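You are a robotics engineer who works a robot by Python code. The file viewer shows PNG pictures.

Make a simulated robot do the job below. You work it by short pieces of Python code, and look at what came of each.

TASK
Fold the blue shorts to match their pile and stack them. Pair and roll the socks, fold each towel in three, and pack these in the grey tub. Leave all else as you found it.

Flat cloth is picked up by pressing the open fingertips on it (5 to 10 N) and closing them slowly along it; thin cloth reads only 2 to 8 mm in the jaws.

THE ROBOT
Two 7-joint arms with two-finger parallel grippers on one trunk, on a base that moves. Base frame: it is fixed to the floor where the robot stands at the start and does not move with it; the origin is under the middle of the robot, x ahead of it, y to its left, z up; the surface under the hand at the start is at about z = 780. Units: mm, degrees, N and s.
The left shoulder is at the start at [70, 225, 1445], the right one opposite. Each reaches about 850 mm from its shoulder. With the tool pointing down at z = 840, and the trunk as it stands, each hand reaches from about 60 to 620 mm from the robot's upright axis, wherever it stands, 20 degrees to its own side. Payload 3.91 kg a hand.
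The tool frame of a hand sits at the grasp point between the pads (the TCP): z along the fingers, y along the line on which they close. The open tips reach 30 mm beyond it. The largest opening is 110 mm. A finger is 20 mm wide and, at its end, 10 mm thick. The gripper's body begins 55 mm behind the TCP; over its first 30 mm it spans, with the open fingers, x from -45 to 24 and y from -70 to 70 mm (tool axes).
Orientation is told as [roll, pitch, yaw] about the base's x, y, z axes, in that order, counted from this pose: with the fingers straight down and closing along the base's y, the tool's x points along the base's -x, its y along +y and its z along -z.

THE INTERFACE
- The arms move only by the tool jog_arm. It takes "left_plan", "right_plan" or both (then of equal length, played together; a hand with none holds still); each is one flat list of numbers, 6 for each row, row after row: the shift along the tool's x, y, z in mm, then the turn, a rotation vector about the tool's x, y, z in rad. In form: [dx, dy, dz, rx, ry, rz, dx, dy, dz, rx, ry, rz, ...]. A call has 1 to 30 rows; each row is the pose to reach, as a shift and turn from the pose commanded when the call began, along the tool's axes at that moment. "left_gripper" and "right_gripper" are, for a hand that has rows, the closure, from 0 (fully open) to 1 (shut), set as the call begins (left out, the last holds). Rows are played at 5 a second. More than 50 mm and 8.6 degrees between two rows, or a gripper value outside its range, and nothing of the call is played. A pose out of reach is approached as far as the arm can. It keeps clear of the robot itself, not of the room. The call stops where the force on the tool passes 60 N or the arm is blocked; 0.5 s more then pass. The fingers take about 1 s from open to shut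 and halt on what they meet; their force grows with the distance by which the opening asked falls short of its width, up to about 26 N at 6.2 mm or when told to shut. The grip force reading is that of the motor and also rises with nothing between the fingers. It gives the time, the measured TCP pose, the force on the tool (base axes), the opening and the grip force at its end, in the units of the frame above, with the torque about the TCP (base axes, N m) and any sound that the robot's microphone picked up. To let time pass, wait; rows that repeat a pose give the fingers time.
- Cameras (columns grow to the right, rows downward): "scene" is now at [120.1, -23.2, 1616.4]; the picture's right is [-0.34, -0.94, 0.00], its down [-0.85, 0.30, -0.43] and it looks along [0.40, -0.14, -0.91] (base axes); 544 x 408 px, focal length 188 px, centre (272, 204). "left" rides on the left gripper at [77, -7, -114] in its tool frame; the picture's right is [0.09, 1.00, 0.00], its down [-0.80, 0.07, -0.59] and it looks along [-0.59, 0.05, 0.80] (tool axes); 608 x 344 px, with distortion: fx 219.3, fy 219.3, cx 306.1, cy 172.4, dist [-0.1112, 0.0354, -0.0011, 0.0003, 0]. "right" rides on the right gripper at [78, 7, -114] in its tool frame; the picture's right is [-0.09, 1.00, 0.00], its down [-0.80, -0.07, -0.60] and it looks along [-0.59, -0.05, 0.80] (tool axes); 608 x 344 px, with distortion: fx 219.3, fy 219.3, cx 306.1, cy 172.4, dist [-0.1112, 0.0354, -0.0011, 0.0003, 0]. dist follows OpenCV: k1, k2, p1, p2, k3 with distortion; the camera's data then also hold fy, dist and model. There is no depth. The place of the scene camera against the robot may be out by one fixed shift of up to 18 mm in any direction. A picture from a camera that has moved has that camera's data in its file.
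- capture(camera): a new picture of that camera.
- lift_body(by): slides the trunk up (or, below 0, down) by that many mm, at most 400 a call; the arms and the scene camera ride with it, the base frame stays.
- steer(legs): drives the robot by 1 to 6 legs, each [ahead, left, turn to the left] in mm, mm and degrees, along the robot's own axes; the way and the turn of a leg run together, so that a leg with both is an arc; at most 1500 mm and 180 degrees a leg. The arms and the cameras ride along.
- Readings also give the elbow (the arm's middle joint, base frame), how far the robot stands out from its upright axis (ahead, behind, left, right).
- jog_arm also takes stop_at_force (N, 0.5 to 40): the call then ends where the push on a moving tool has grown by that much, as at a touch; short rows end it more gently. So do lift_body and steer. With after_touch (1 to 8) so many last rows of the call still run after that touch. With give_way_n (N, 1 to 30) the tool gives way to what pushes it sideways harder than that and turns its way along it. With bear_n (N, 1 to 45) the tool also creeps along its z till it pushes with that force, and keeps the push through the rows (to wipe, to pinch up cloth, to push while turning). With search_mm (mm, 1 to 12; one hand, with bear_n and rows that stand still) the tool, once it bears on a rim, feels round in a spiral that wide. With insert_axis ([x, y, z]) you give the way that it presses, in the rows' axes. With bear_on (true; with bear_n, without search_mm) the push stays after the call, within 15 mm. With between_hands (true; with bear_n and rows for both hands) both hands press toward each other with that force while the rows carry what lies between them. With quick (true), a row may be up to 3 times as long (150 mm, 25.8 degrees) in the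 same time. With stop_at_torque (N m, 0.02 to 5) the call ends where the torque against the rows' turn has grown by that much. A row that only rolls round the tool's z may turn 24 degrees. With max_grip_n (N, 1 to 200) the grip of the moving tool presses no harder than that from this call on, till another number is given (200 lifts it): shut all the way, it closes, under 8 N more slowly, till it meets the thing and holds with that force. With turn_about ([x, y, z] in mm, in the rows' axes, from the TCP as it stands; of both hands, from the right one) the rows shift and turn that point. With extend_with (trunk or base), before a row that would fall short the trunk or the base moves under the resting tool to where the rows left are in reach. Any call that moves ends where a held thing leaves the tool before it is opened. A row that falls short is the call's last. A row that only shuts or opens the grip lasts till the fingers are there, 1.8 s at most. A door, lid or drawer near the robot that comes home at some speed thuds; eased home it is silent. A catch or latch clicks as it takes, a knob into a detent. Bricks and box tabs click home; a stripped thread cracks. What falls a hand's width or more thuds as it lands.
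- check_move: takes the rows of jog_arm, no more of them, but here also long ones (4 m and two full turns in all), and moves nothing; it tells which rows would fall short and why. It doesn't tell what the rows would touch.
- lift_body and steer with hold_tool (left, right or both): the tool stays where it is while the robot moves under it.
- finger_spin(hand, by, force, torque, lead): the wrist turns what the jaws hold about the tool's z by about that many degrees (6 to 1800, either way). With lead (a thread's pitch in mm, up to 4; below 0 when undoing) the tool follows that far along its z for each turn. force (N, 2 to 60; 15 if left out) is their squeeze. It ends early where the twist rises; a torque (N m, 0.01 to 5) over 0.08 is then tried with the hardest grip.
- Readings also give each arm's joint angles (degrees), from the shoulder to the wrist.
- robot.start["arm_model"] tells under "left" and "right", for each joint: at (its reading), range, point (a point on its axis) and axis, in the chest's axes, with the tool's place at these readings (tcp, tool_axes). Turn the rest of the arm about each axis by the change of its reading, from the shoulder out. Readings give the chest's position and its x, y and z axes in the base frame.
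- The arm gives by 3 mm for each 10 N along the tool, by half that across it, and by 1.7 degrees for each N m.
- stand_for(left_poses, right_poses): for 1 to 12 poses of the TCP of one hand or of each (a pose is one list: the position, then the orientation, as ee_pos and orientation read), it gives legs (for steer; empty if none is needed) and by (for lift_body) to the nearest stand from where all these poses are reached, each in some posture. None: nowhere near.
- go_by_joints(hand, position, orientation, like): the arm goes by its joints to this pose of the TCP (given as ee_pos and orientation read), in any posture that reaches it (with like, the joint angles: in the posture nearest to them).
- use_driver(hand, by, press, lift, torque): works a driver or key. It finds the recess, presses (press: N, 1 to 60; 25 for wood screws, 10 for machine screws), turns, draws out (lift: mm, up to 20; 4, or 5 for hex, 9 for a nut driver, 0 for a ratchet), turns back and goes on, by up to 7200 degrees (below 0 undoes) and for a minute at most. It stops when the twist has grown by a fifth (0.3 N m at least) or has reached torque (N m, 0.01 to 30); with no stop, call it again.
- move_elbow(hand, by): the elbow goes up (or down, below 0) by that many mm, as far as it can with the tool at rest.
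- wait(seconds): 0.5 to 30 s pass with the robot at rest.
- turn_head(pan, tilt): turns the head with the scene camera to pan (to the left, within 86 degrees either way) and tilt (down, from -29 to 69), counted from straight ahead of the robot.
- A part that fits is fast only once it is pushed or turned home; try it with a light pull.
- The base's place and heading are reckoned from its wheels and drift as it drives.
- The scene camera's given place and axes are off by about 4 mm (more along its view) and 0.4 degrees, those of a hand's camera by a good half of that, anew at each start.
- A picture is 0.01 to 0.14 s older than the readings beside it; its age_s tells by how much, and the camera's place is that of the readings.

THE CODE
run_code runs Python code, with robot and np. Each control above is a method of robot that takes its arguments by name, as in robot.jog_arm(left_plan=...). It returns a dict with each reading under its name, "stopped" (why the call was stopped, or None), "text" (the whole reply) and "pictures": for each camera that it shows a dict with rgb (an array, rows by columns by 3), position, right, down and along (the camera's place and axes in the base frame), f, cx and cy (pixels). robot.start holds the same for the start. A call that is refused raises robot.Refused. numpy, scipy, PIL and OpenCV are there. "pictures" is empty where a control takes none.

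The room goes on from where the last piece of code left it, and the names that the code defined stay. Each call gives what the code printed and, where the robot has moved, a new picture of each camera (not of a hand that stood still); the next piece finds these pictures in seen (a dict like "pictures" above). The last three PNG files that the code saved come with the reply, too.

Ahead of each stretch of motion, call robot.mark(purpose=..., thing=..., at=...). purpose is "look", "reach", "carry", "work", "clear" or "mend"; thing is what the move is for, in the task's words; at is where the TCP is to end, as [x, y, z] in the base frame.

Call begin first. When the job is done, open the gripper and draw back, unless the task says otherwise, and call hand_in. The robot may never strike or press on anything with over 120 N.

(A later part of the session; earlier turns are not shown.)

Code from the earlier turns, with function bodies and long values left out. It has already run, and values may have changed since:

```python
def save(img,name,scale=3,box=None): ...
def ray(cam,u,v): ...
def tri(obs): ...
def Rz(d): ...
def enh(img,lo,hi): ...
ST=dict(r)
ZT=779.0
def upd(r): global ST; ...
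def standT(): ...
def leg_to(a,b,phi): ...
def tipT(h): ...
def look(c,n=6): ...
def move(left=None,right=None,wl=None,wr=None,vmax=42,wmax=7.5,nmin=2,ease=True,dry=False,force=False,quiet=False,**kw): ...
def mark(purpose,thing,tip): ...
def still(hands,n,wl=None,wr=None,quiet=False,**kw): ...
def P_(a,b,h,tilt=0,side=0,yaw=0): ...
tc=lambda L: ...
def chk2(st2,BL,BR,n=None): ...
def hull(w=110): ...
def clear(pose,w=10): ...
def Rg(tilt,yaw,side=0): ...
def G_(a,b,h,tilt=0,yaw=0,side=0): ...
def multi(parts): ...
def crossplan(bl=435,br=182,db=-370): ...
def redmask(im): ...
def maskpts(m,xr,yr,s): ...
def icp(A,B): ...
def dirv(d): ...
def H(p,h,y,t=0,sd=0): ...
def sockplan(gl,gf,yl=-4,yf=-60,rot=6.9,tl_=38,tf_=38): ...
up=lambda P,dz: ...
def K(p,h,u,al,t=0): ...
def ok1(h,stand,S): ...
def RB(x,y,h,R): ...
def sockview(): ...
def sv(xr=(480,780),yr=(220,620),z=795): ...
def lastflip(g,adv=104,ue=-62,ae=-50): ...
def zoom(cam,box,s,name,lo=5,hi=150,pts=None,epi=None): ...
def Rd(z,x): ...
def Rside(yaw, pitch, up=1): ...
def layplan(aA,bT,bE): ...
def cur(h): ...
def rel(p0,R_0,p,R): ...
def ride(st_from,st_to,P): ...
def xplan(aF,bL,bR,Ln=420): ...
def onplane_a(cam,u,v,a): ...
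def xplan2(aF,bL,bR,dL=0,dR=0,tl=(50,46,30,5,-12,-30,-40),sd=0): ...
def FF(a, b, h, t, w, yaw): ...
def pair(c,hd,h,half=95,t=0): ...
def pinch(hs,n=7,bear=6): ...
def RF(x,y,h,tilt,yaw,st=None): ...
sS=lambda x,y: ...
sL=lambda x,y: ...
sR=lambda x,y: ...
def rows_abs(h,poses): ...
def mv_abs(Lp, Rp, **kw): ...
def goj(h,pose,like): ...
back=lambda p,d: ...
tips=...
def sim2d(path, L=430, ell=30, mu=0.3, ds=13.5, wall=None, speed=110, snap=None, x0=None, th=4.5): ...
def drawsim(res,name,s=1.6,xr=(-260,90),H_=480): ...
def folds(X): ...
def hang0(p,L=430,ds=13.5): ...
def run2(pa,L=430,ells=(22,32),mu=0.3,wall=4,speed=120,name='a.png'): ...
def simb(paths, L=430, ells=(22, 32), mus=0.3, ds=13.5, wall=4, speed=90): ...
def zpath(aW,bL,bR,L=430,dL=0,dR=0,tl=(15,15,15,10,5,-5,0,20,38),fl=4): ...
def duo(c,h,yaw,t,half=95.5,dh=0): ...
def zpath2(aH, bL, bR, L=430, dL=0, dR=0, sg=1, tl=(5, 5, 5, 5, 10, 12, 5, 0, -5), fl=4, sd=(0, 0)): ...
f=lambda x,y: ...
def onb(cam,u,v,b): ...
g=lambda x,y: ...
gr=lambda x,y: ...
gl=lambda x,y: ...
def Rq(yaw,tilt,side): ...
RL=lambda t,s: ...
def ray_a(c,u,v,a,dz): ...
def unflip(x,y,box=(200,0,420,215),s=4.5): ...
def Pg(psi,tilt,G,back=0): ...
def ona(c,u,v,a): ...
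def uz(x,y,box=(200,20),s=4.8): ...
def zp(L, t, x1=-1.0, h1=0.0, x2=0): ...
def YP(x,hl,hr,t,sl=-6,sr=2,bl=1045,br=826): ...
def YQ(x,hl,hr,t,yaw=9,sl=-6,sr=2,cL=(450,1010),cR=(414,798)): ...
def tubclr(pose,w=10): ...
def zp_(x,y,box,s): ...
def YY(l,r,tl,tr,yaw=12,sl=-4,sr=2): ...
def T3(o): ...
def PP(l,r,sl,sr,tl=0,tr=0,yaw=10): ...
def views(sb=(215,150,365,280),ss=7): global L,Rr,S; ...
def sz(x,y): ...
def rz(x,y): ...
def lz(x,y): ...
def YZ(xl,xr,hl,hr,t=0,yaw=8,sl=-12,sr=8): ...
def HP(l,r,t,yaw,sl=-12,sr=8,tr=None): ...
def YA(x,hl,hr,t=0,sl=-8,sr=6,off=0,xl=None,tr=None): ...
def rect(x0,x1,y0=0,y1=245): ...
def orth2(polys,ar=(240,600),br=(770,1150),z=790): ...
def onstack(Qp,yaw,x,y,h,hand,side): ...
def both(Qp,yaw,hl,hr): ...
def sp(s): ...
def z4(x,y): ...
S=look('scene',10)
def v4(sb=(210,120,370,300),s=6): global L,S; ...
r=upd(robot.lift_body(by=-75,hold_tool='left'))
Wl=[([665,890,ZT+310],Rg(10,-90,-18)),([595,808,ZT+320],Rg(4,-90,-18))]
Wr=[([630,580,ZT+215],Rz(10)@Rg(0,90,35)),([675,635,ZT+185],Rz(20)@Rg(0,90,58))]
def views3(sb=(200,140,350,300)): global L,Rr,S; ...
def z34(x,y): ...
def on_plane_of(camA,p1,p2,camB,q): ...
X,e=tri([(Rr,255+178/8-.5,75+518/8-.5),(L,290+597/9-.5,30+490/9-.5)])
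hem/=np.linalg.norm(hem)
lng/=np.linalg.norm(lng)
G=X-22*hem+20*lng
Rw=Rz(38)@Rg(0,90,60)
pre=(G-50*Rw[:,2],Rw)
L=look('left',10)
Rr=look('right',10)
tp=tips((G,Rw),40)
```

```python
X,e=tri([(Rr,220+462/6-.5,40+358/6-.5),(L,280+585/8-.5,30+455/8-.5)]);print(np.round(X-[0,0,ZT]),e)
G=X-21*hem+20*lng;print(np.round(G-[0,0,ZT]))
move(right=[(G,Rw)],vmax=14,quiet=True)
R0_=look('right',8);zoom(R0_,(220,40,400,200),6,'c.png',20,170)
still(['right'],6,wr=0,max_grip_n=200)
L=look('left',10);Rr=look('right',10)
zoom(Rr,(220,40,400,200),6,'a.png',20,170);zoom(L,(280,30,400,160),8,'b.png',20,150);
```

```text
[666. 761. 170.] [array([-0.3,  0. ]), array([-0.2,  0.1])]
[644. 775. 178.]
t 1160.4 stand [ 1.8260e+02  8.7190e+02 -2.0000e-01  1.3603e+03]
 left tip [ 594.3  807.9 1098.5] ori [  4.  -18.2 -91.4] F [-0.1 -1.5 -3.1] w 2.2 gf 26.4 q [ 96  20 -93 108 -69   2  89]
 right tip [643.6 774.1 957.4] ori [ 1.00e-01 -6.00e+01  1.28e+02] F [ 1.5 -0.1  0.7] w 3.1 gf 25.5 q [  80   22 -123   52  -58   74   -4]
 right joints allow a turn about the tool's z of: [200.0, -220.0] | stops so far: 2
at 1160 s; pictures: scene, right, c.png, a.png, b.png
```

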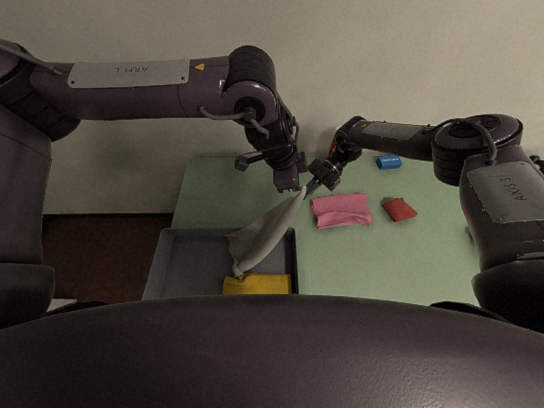

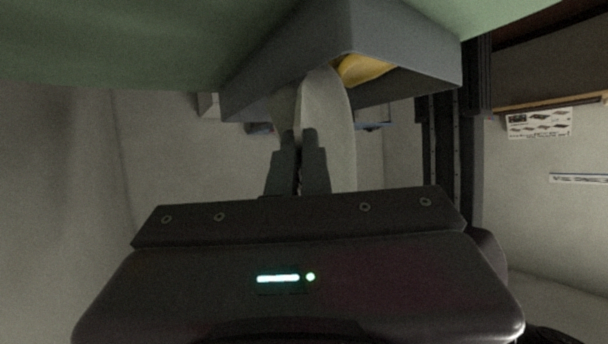

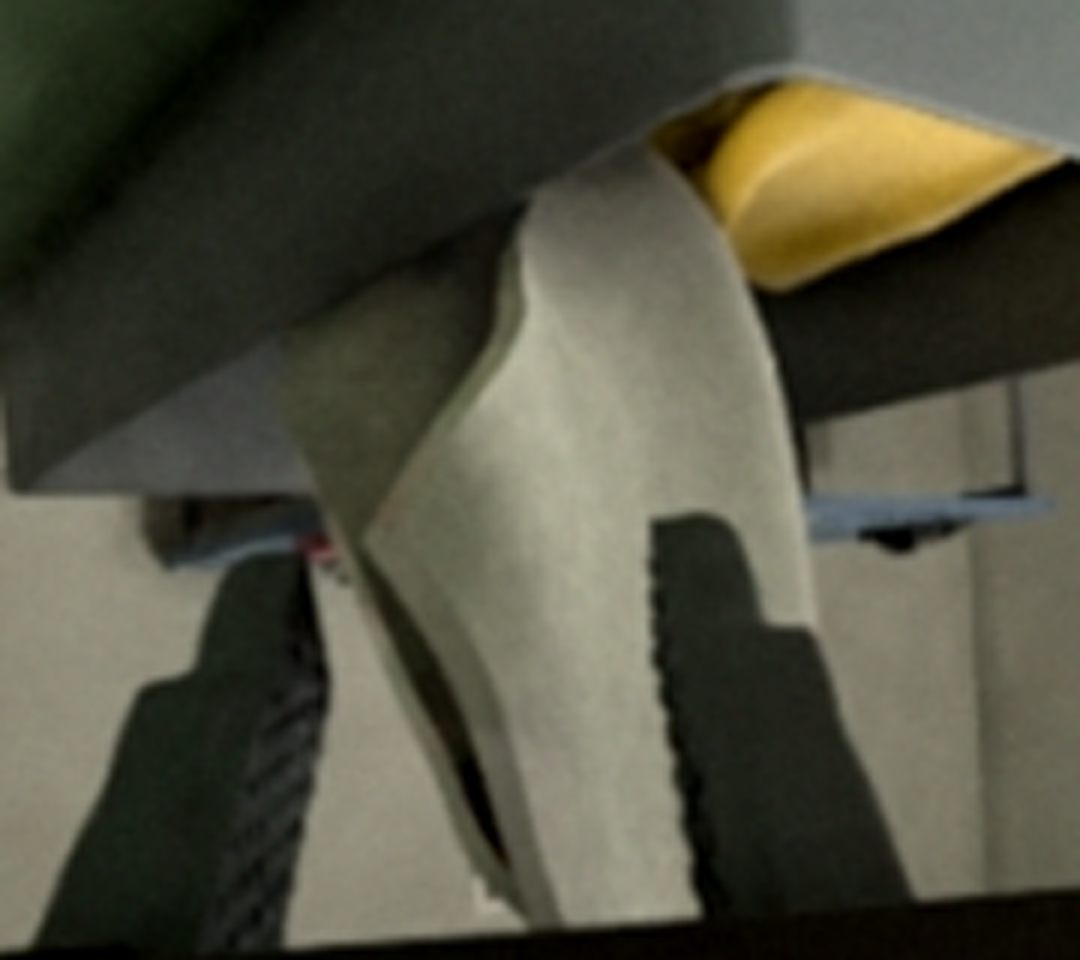

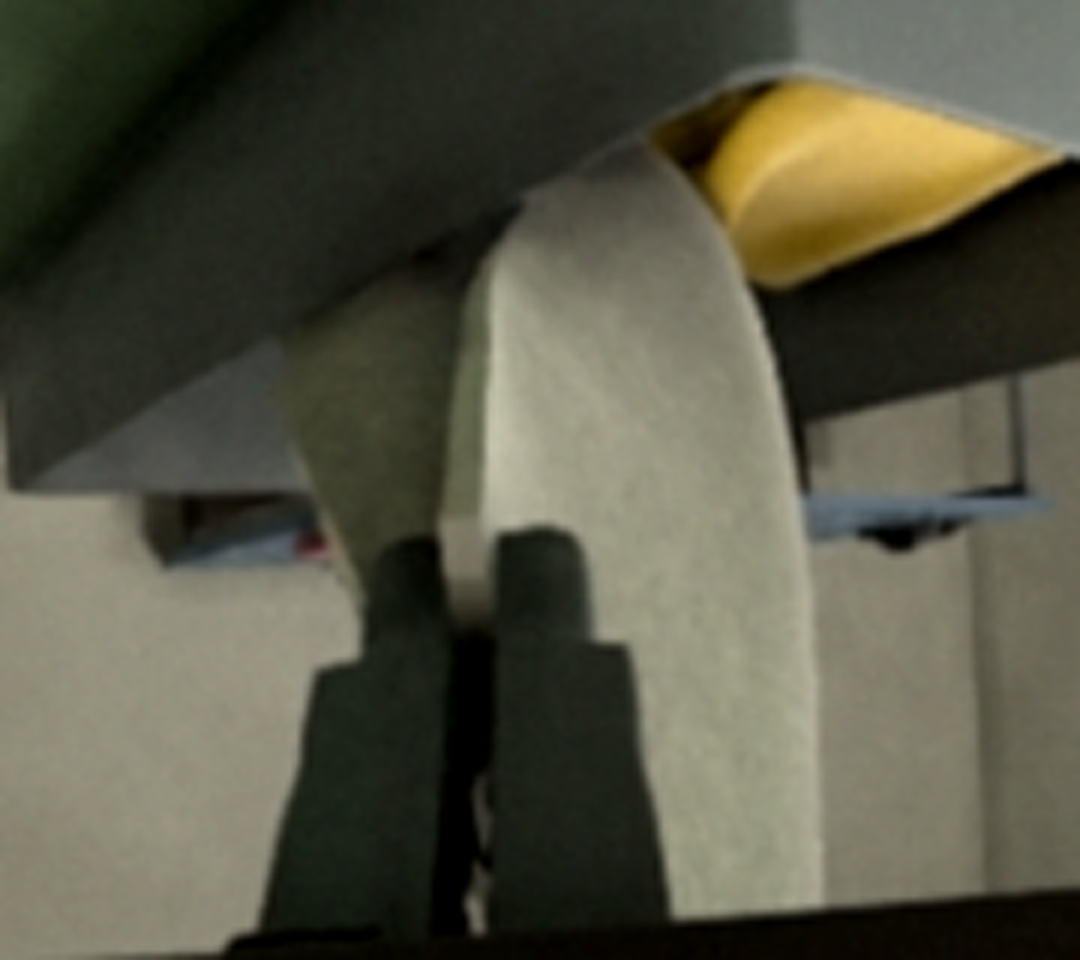

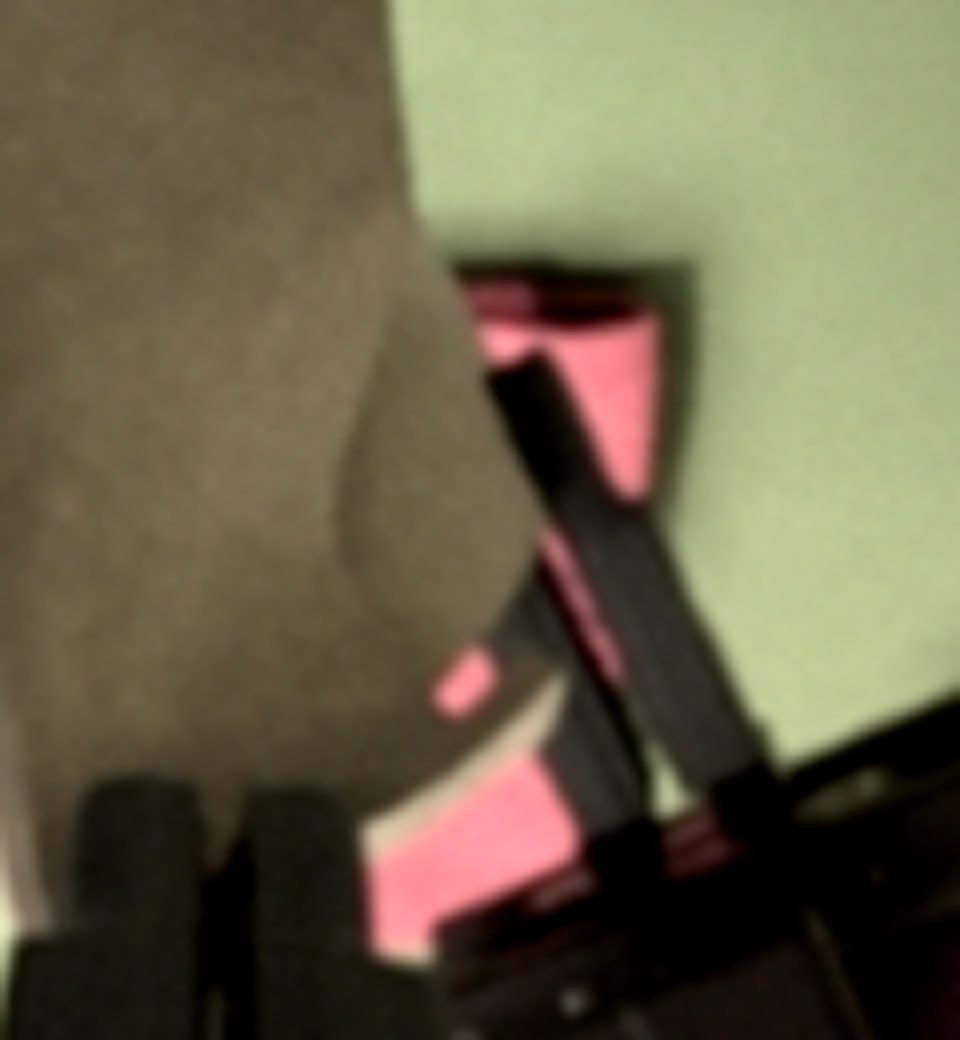

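```python
Wl=[([575,960,ZT+320],Rg(3,-90,-12)),([565,1150,ZT+305],Rg(2,-90,-6))]
Wr=[([608,830,ZT+235],Rz(18)@Rg(0,90,35)),([565,982,ZT+295],Rg(2,90,12))]
mark('work','white towel',Wl[-1][0])
move(left=Wl,right=Wr,vmax=25)
def views4(sb=(130,150,310,310),s=5.6):
    global L,S,Rr
    L=look('left',8);S=look('scene',10);Rr=look('right',8)
    zoom(S,sb,s,'a.png',5,190)
    save(np.hstack([enh(L['rgb'],5,170)[0:220,150:450],enh(Rr['rgb'],5,200)[0:220,150:450]]),'b.png',2.1)
views4()
```

```text
t 1164.6 stand [ 1.8260e+02  8.7190e+02 -2.0000e-01  1.3595e+03]
 left tip [ 564.2 1150.1 1085.4] ori [  2.1  -5.7 -90.1] F [ 0.4 -2.  -2.1] w 2.2 gf 26.4 q [ 118   73 -117  127  -79    8   53]
 right tip [ 564.9  982.8 1074.4] ori [ -2.  -12.1  90.4] F [ 1.6 -0.9 -1.4] w 3.1 gf 26.2 q [ 98   7 -97 102 -71   3  96]
 left joints allow a turn about the tool's z of: [220.0, -120.0] | right joints allow a turn about the tool's z of: [80.0, -290.0] | stops so far: 2
at 1165 s; pictures: scene, right, left, a.png, b.png
```

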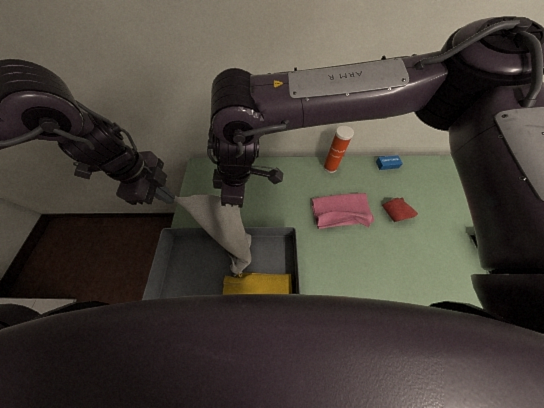

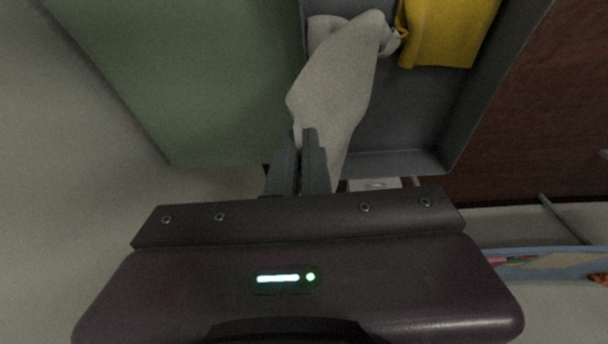

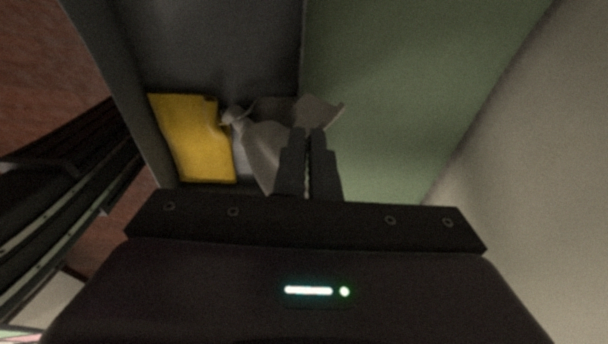

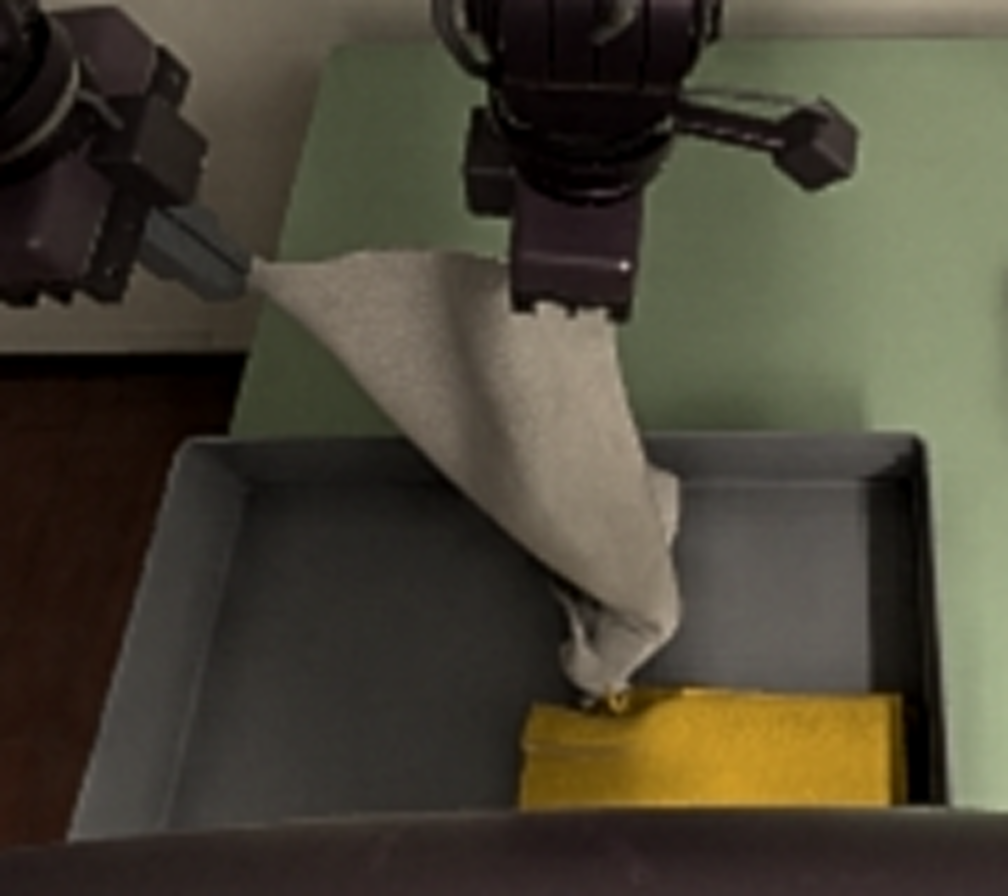

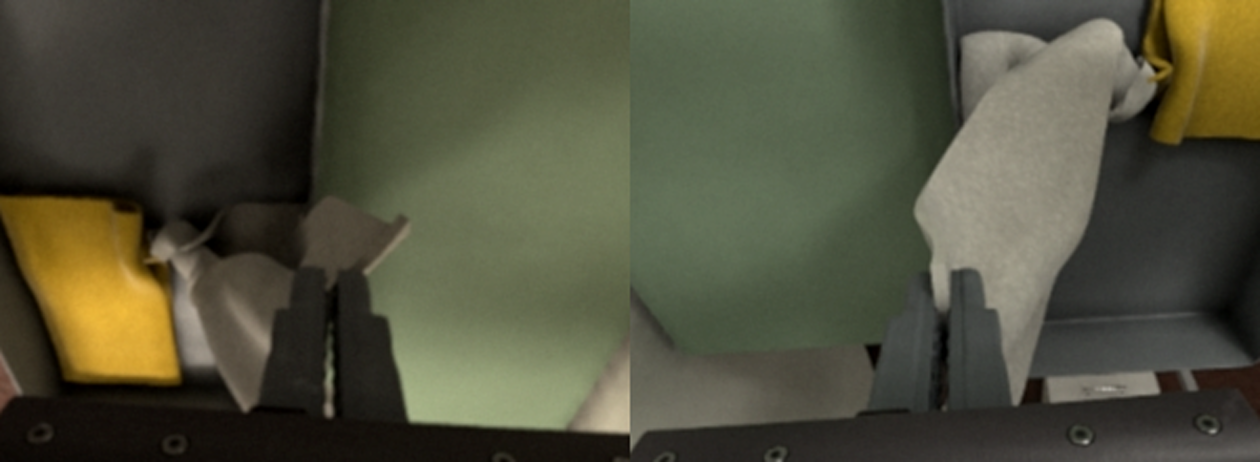

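```python
mark('work','white towel',tipT('left'))
r=upd(robot.steer(legs=[leg_to(35,1055,7)],hold_tool='both'));print(r['stopped'],standT(),tipT('left')-[0,0,ZT],tipT('right')-[0,0,ZT],ST['left_grip_width'],ST['right_grip_width'])
r=upd(robot.lift_body(by=70,hold_tool='both'));print(r['stopped'],standT(),tipT('left')-[0,0,ZT],tipT('right')-[0,0,ZT])
views4((190,130,360,300),6)
```

```text
None (np.float64(37.70035928571046), np.float64(1055.8767413432915), 7.199999999999999, 1360.7) [ 571.63941647 1147.28698511  306.364308  ] [572.48242176 981.22029176 294.79721633] 2.2 3.1
None (np.float64(37.70035928571046), np.float64(1055.8767413432915), 7.199999999999999, 1428.1) [ 571.47236897 1147.27814158  305.97159508] [571.96285179 981.73701642 294.18812414]
at 1172 s; pictures: scene, right, left, a.png, b.png
```

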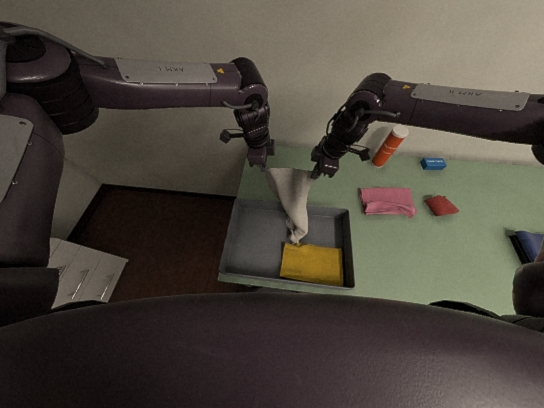

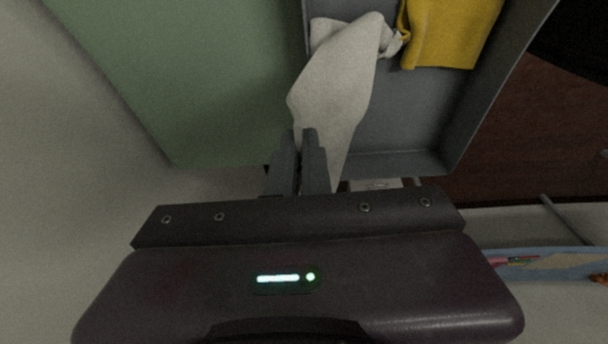

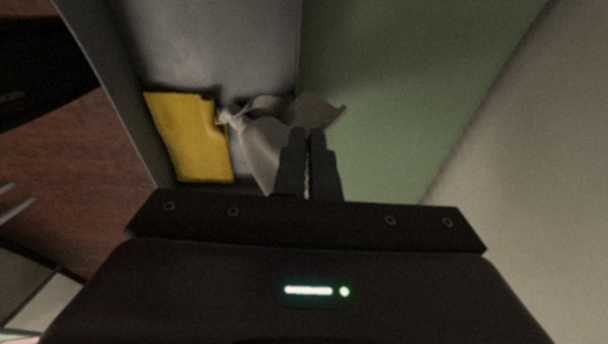

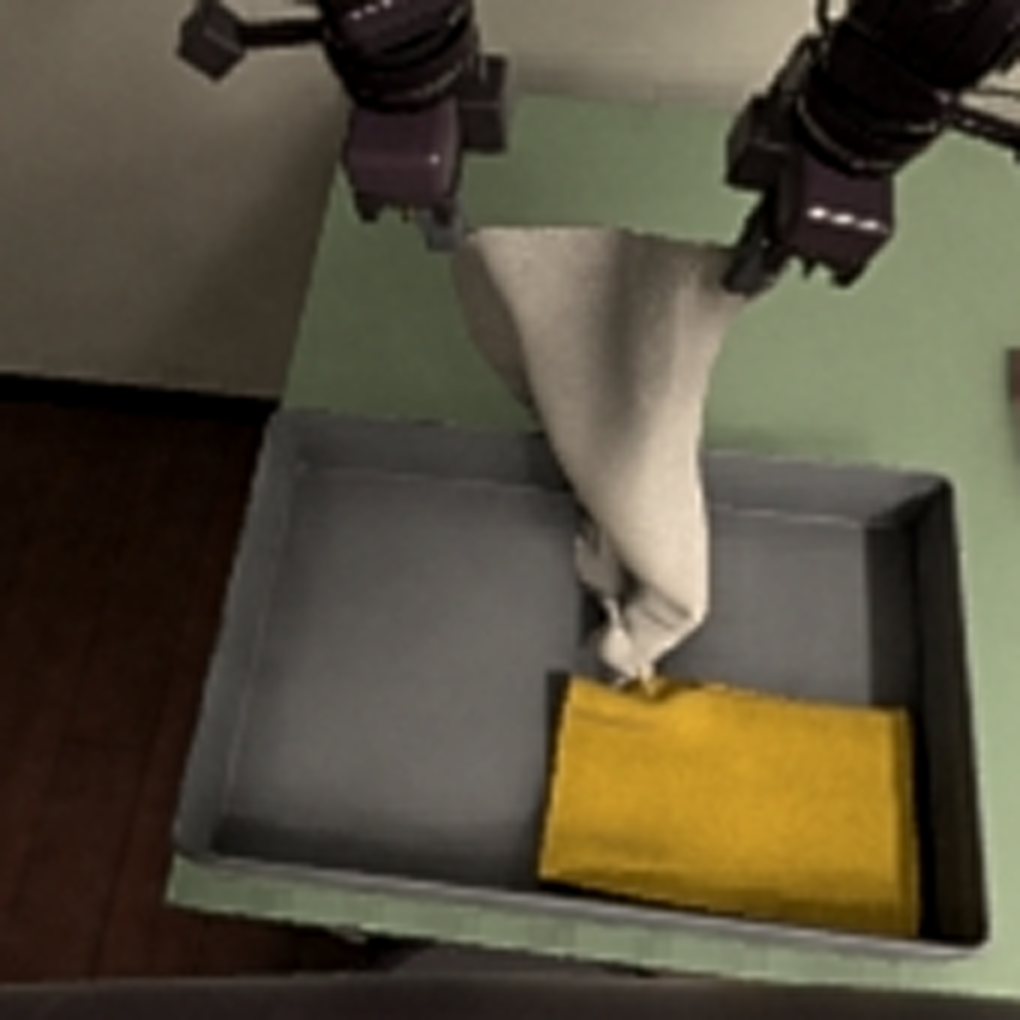

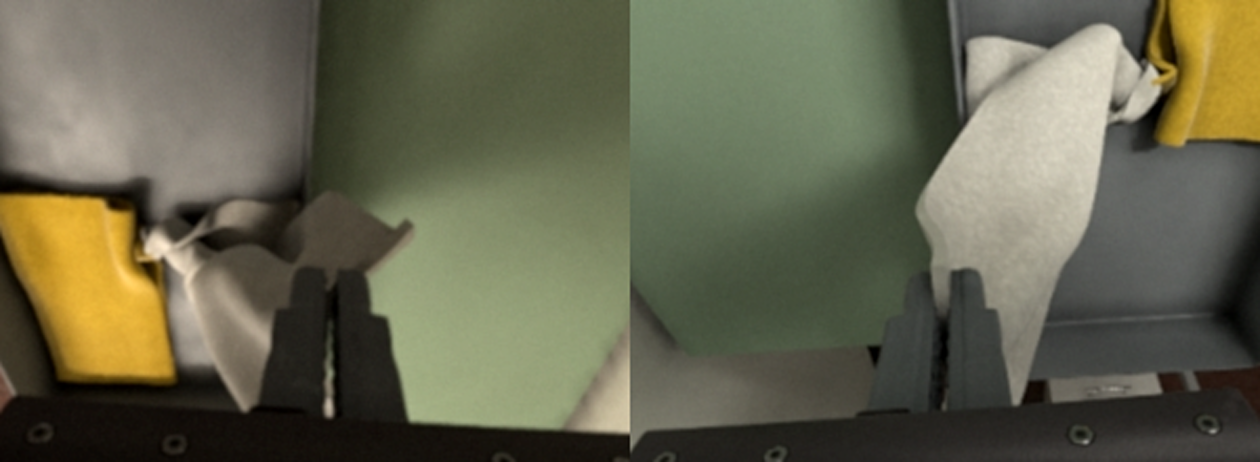

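```python
Wl=[([500,1215,ZT+385],Rg(2,-90,-8)),([385,1245,ZT+418],Rg(2,-90,-10))]
Wr=[([505,1045,ZT+355],Rg(2,90,12)),([398,1072,ZT+385],Rg(2,90,12))]
mark('work','white towel',Wl[-1][0])
move(left=Wl,right=Wr,vmax=22)
views4((170,130,340,300),6)
```

```text
t 1175.5 stand [  37.7 1055.9    7.2 1430.6]
 left tip [ 383.6 1246.4 1197.9] ori [  1.9  -9.9 -90.3] F [-0.7 -2.  -1.9] w 2.2 gf 26.1 q [ 120   54 -110  132  -72   17   71]
 right tip [ 397.7 1073.  1165.1] ori [ -2.2 -12.1  90.7] F [ 2.4  0.  -2.3] w 3.1 gf 25.5 q [104  33 -99 128 -70   4 102]
 left joints allow a turn about the tool's z of: [250.0, -100.0] | right joints allow a turn about the tool's z of: [70.0, -280.0] | stops so far: 2
at 1177 s; pictures: scene, right, left, a.png, b.png
```

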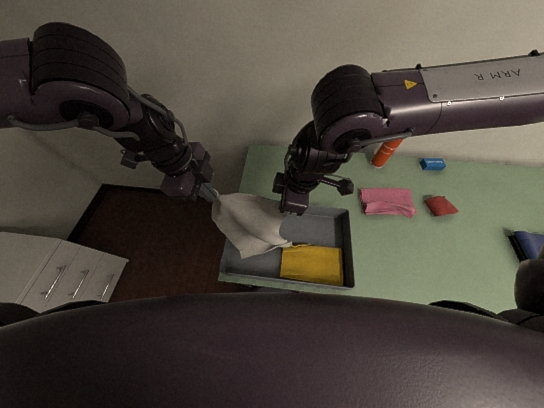

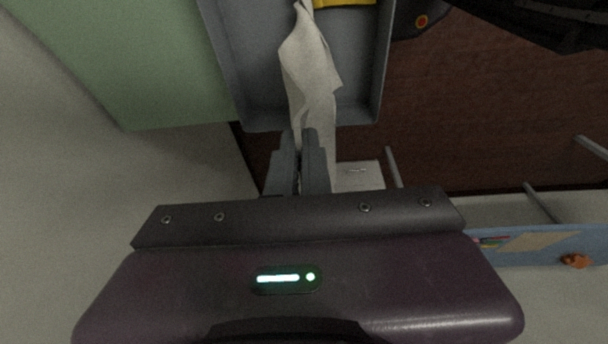

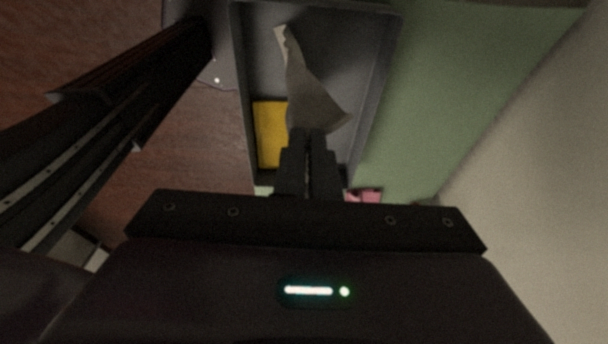

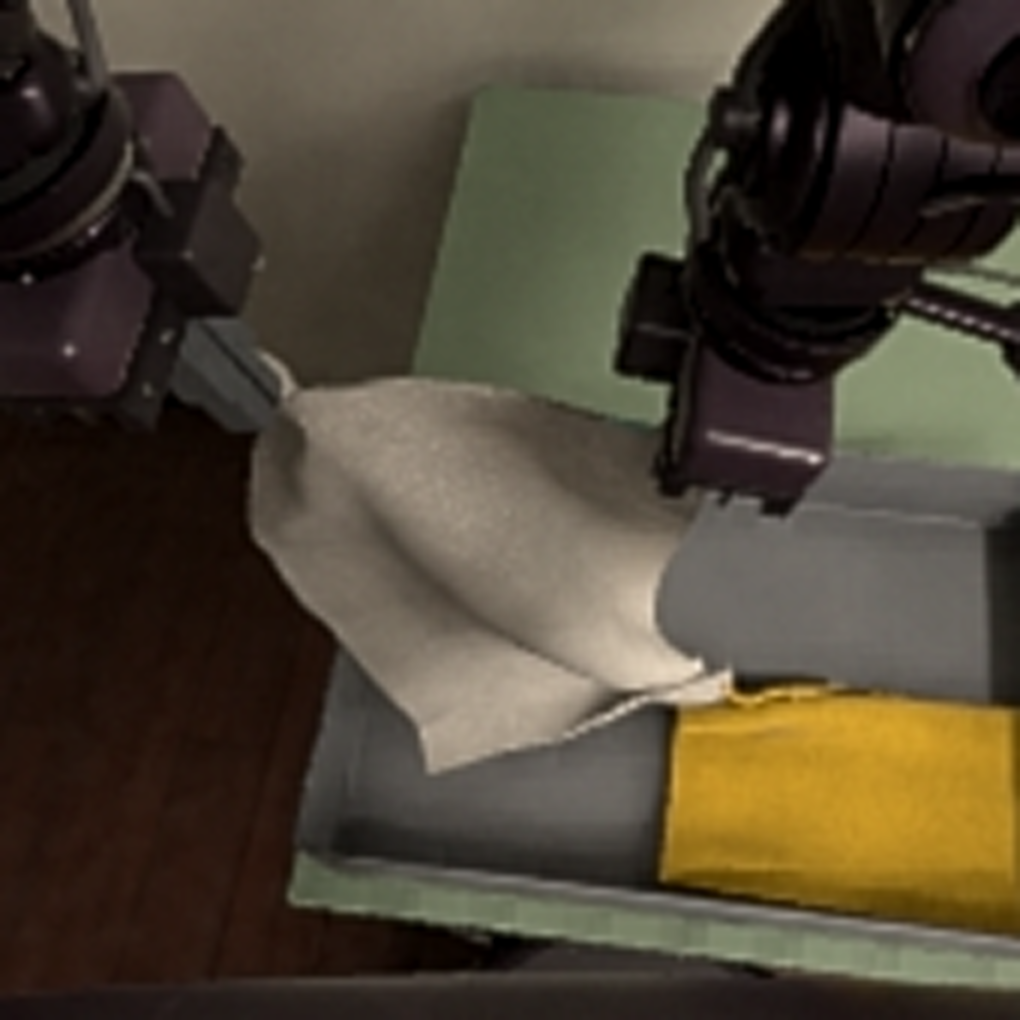

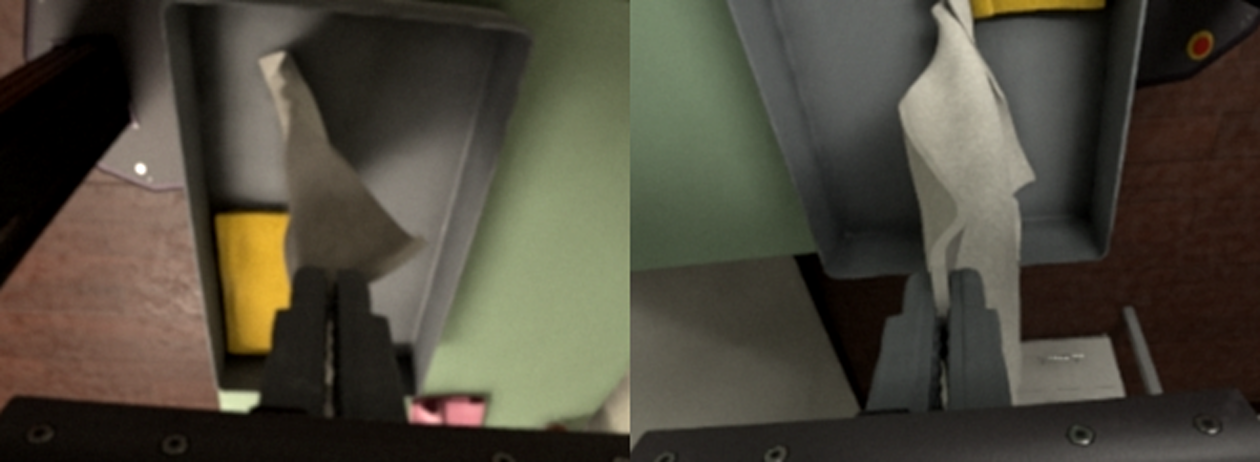

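```python
def sz(x,y): return 170+x/6-.5,130+y/6-.5
def lz(x,y): return 150+x/2.1-.5,y/2.1-.5
def rz(x,y): return 150+(x-630)/2.1-.5,y/2.1-.5
T3([(S,*sz(430,774)),(L,*lz(259,60)),(Rr,*rz(1035,180))])
T3([(S,*sz(420,728)),(L,*lz(285,52)),(Rr,*rz(1017,197))])
L=look('left',16);S=look('scene',16);Rr=look('right',16)
zoom(S,(200,180,320,275),9,'a.png',20,190)
zoom(L,(255,15,365,150),7,'b.png',10,150)
zoom(Rr,(260,0,360,200),5,'c.png',20,190);
```

```text
[ 319. 1227.   -2.] [array([-0.1, -0.1]), array([0.7, 0.1]), array([ 0.8, -0.3])]
[ 345. 1238.   14.] [array([-0.4,  0.3]), array([-0.1,  0.7]), array([-0.6, -0.1])]
at 1177 s; pictures: a.png, b.png, c.png
```

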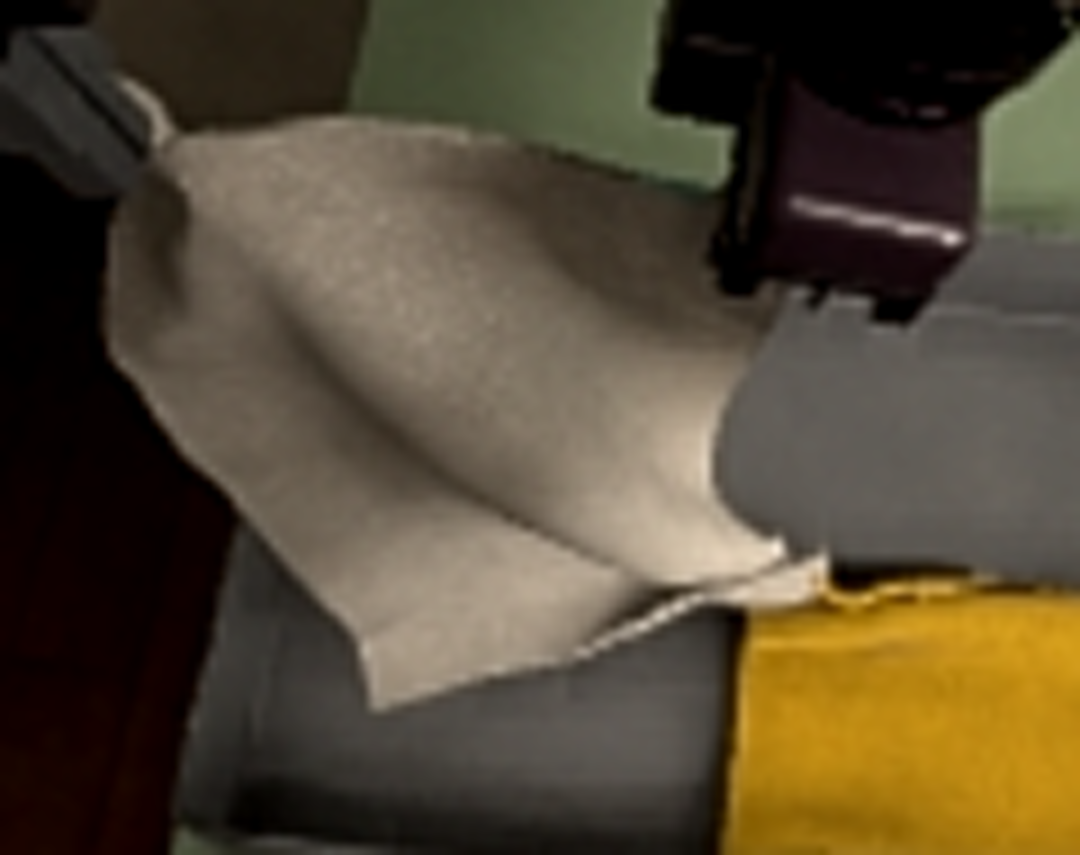

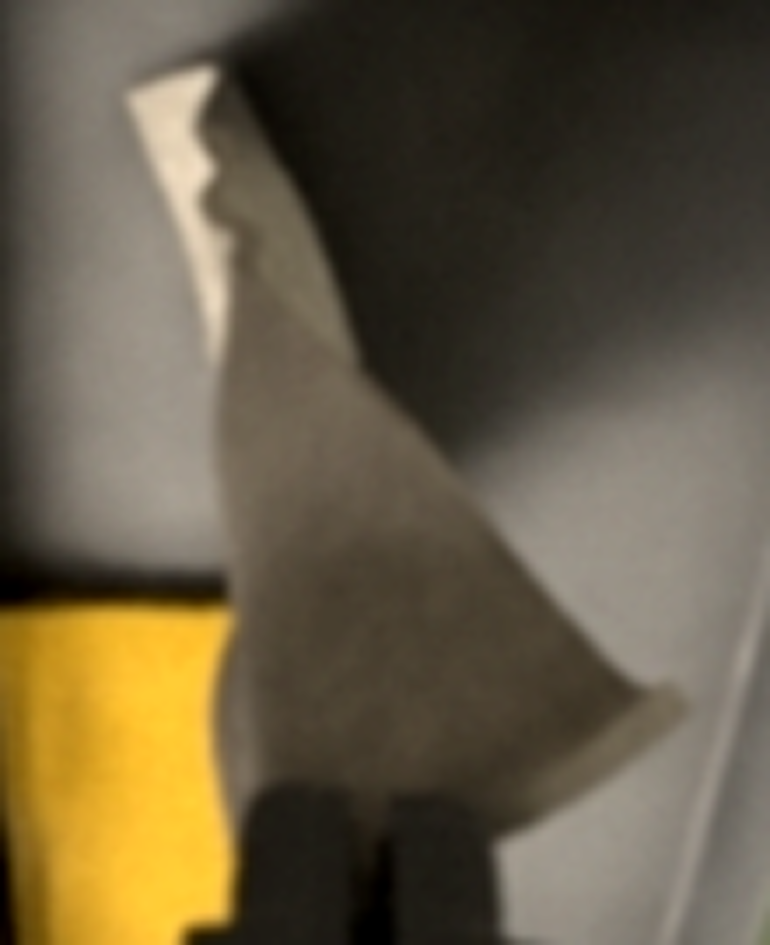

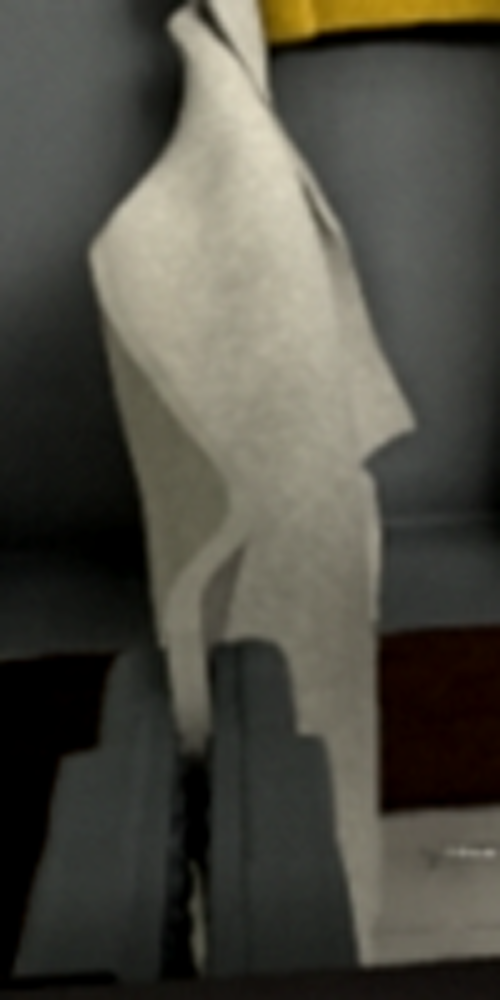

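```python
def WP(al,ar,hl,hr,t=2,bl=1238,br=1042,sl=-8,sr=8,tr=None):
    return ([al,bl,ZT+hl],Rg(t,-90,sl)),([ar,br,ZT+hr],Rg(t if tr is None else tr,90,sr))
W=[WP(420,420,416,400,bl=1240,br=1050),WP(470,462,408,402)]
mark('work','white towel',W[-1][0][0])
move(left=[w[0] for w in W],right=[w[1] for w in W],vmax=14)
def views5(sb=(190,140,330,290),s=7):
    global L,S,Rr
    L=look('left',8);S=look('scene',10);Rr=look('right',8)
    zoom(S,sb,s,'a.png',10,190)
    save(np.hstack([enh(L['rgb'],5,150)[0:220,190:430],enh(Rr['rgb'],10,190)[0:220,180:420]]),'b.png',2.6)
views5()
```

```text
t 1178.9 stand [  37.7 1055.9    7.2 1430.6]
 left tip [ 470.7 1235.5 1187.6] ori [  2.   -8.3 -90.2] F [-0.5 -7.  -0.9] w 2.4 gf 26.0 q [ 115   41 -111  112  -70   18   64]
 right tip [ 462.3 1043.  1180.7] ori [-1.8 -7.9 90. ] F [ 1.6  6.8 -0.9] w 3.1 gf 26.5 q [ 113   34 -108  118  -69   13   92]
 left joints allow a turn about the tool's z of: [240.0, -110.0] | right joints allow a turn about the tool's z of: [80.0, -280.0] | stops so far: 2
at 1180 s; pictures: scene, right, left, a.png, b.png
```

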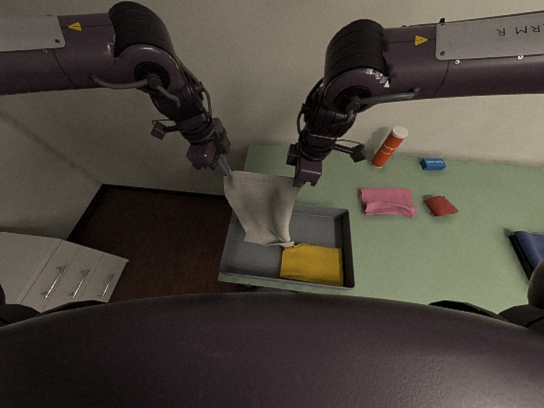

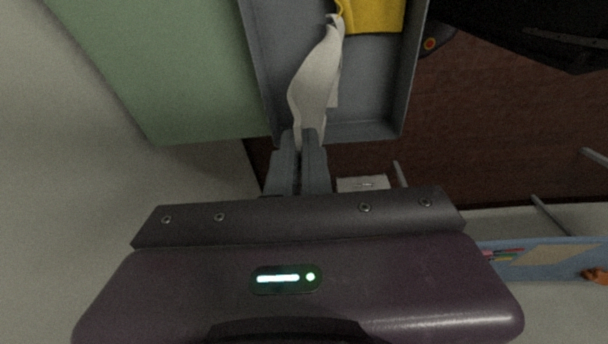

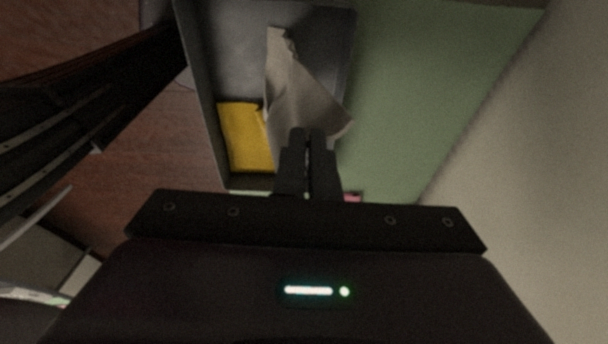

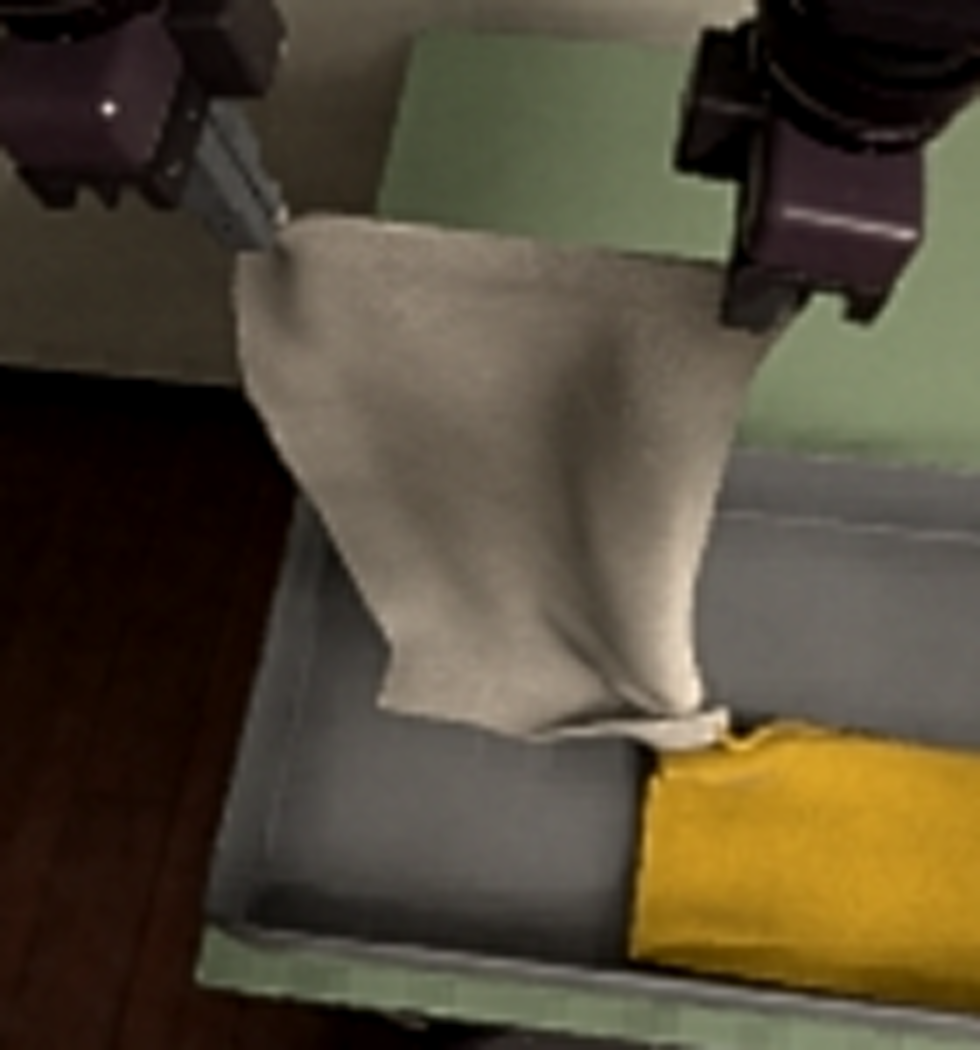

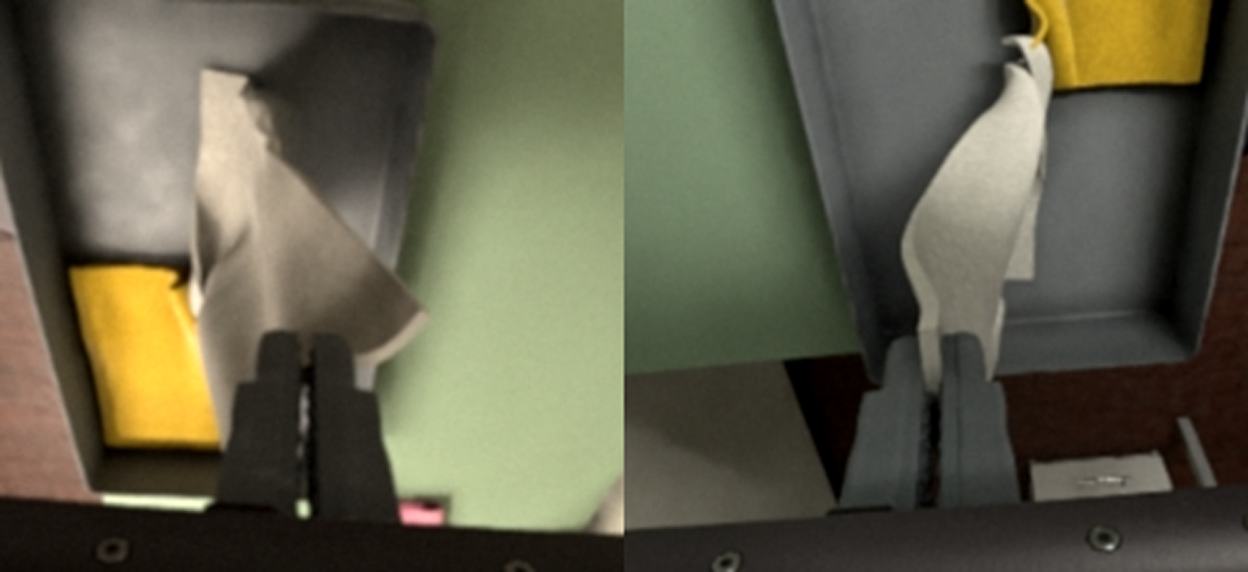

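```python
W=[WP(490,485,390,382,bl=1218,br=1030),WP(552,552,318,302,t=4,bl=1236,br=1048)]
mark('work','white towel',W[-1][0][0])
move(left=[w[0] for w in W],right=[w[1] for w in W],vmax=14)
views5()
def rectW(a0,a1,b0=1022,b1=1262): return [(a0,b0),(a0,b1),(a1,b1),(a1,b0)]
orth2([rectW(412,556)],ar=(300,620),br=(950,1320),z=786)
```

```text
t 1183.0 stand [  37.7 1055.9    7.2 1431.3]
 left tip [ 551.7 1237.4 1096.7] ori [  4.   -8.  -90.7] F [ 0.4 -4.8 -3.4] w 2.4 gf 26.1 q [ 104   31 -118   92  -60   12   55]
 right tip [ 552.1 1047.4 1081.4] ori [-3.9 -7.9 90.5] F [ 0.6  2.9 -0.9] w 3.1 gf 26.1 q [ 102   26 -116   96  -59    6   77]
 left joints allow a turn about the tool's z of: [240.0, -130.0] | right joints allow a turn about the tool's z of: [100.0, -260.0] | stops so far: 2
at 1184 s; pictures: scene, right, left, a.png, b.png, c.png
```

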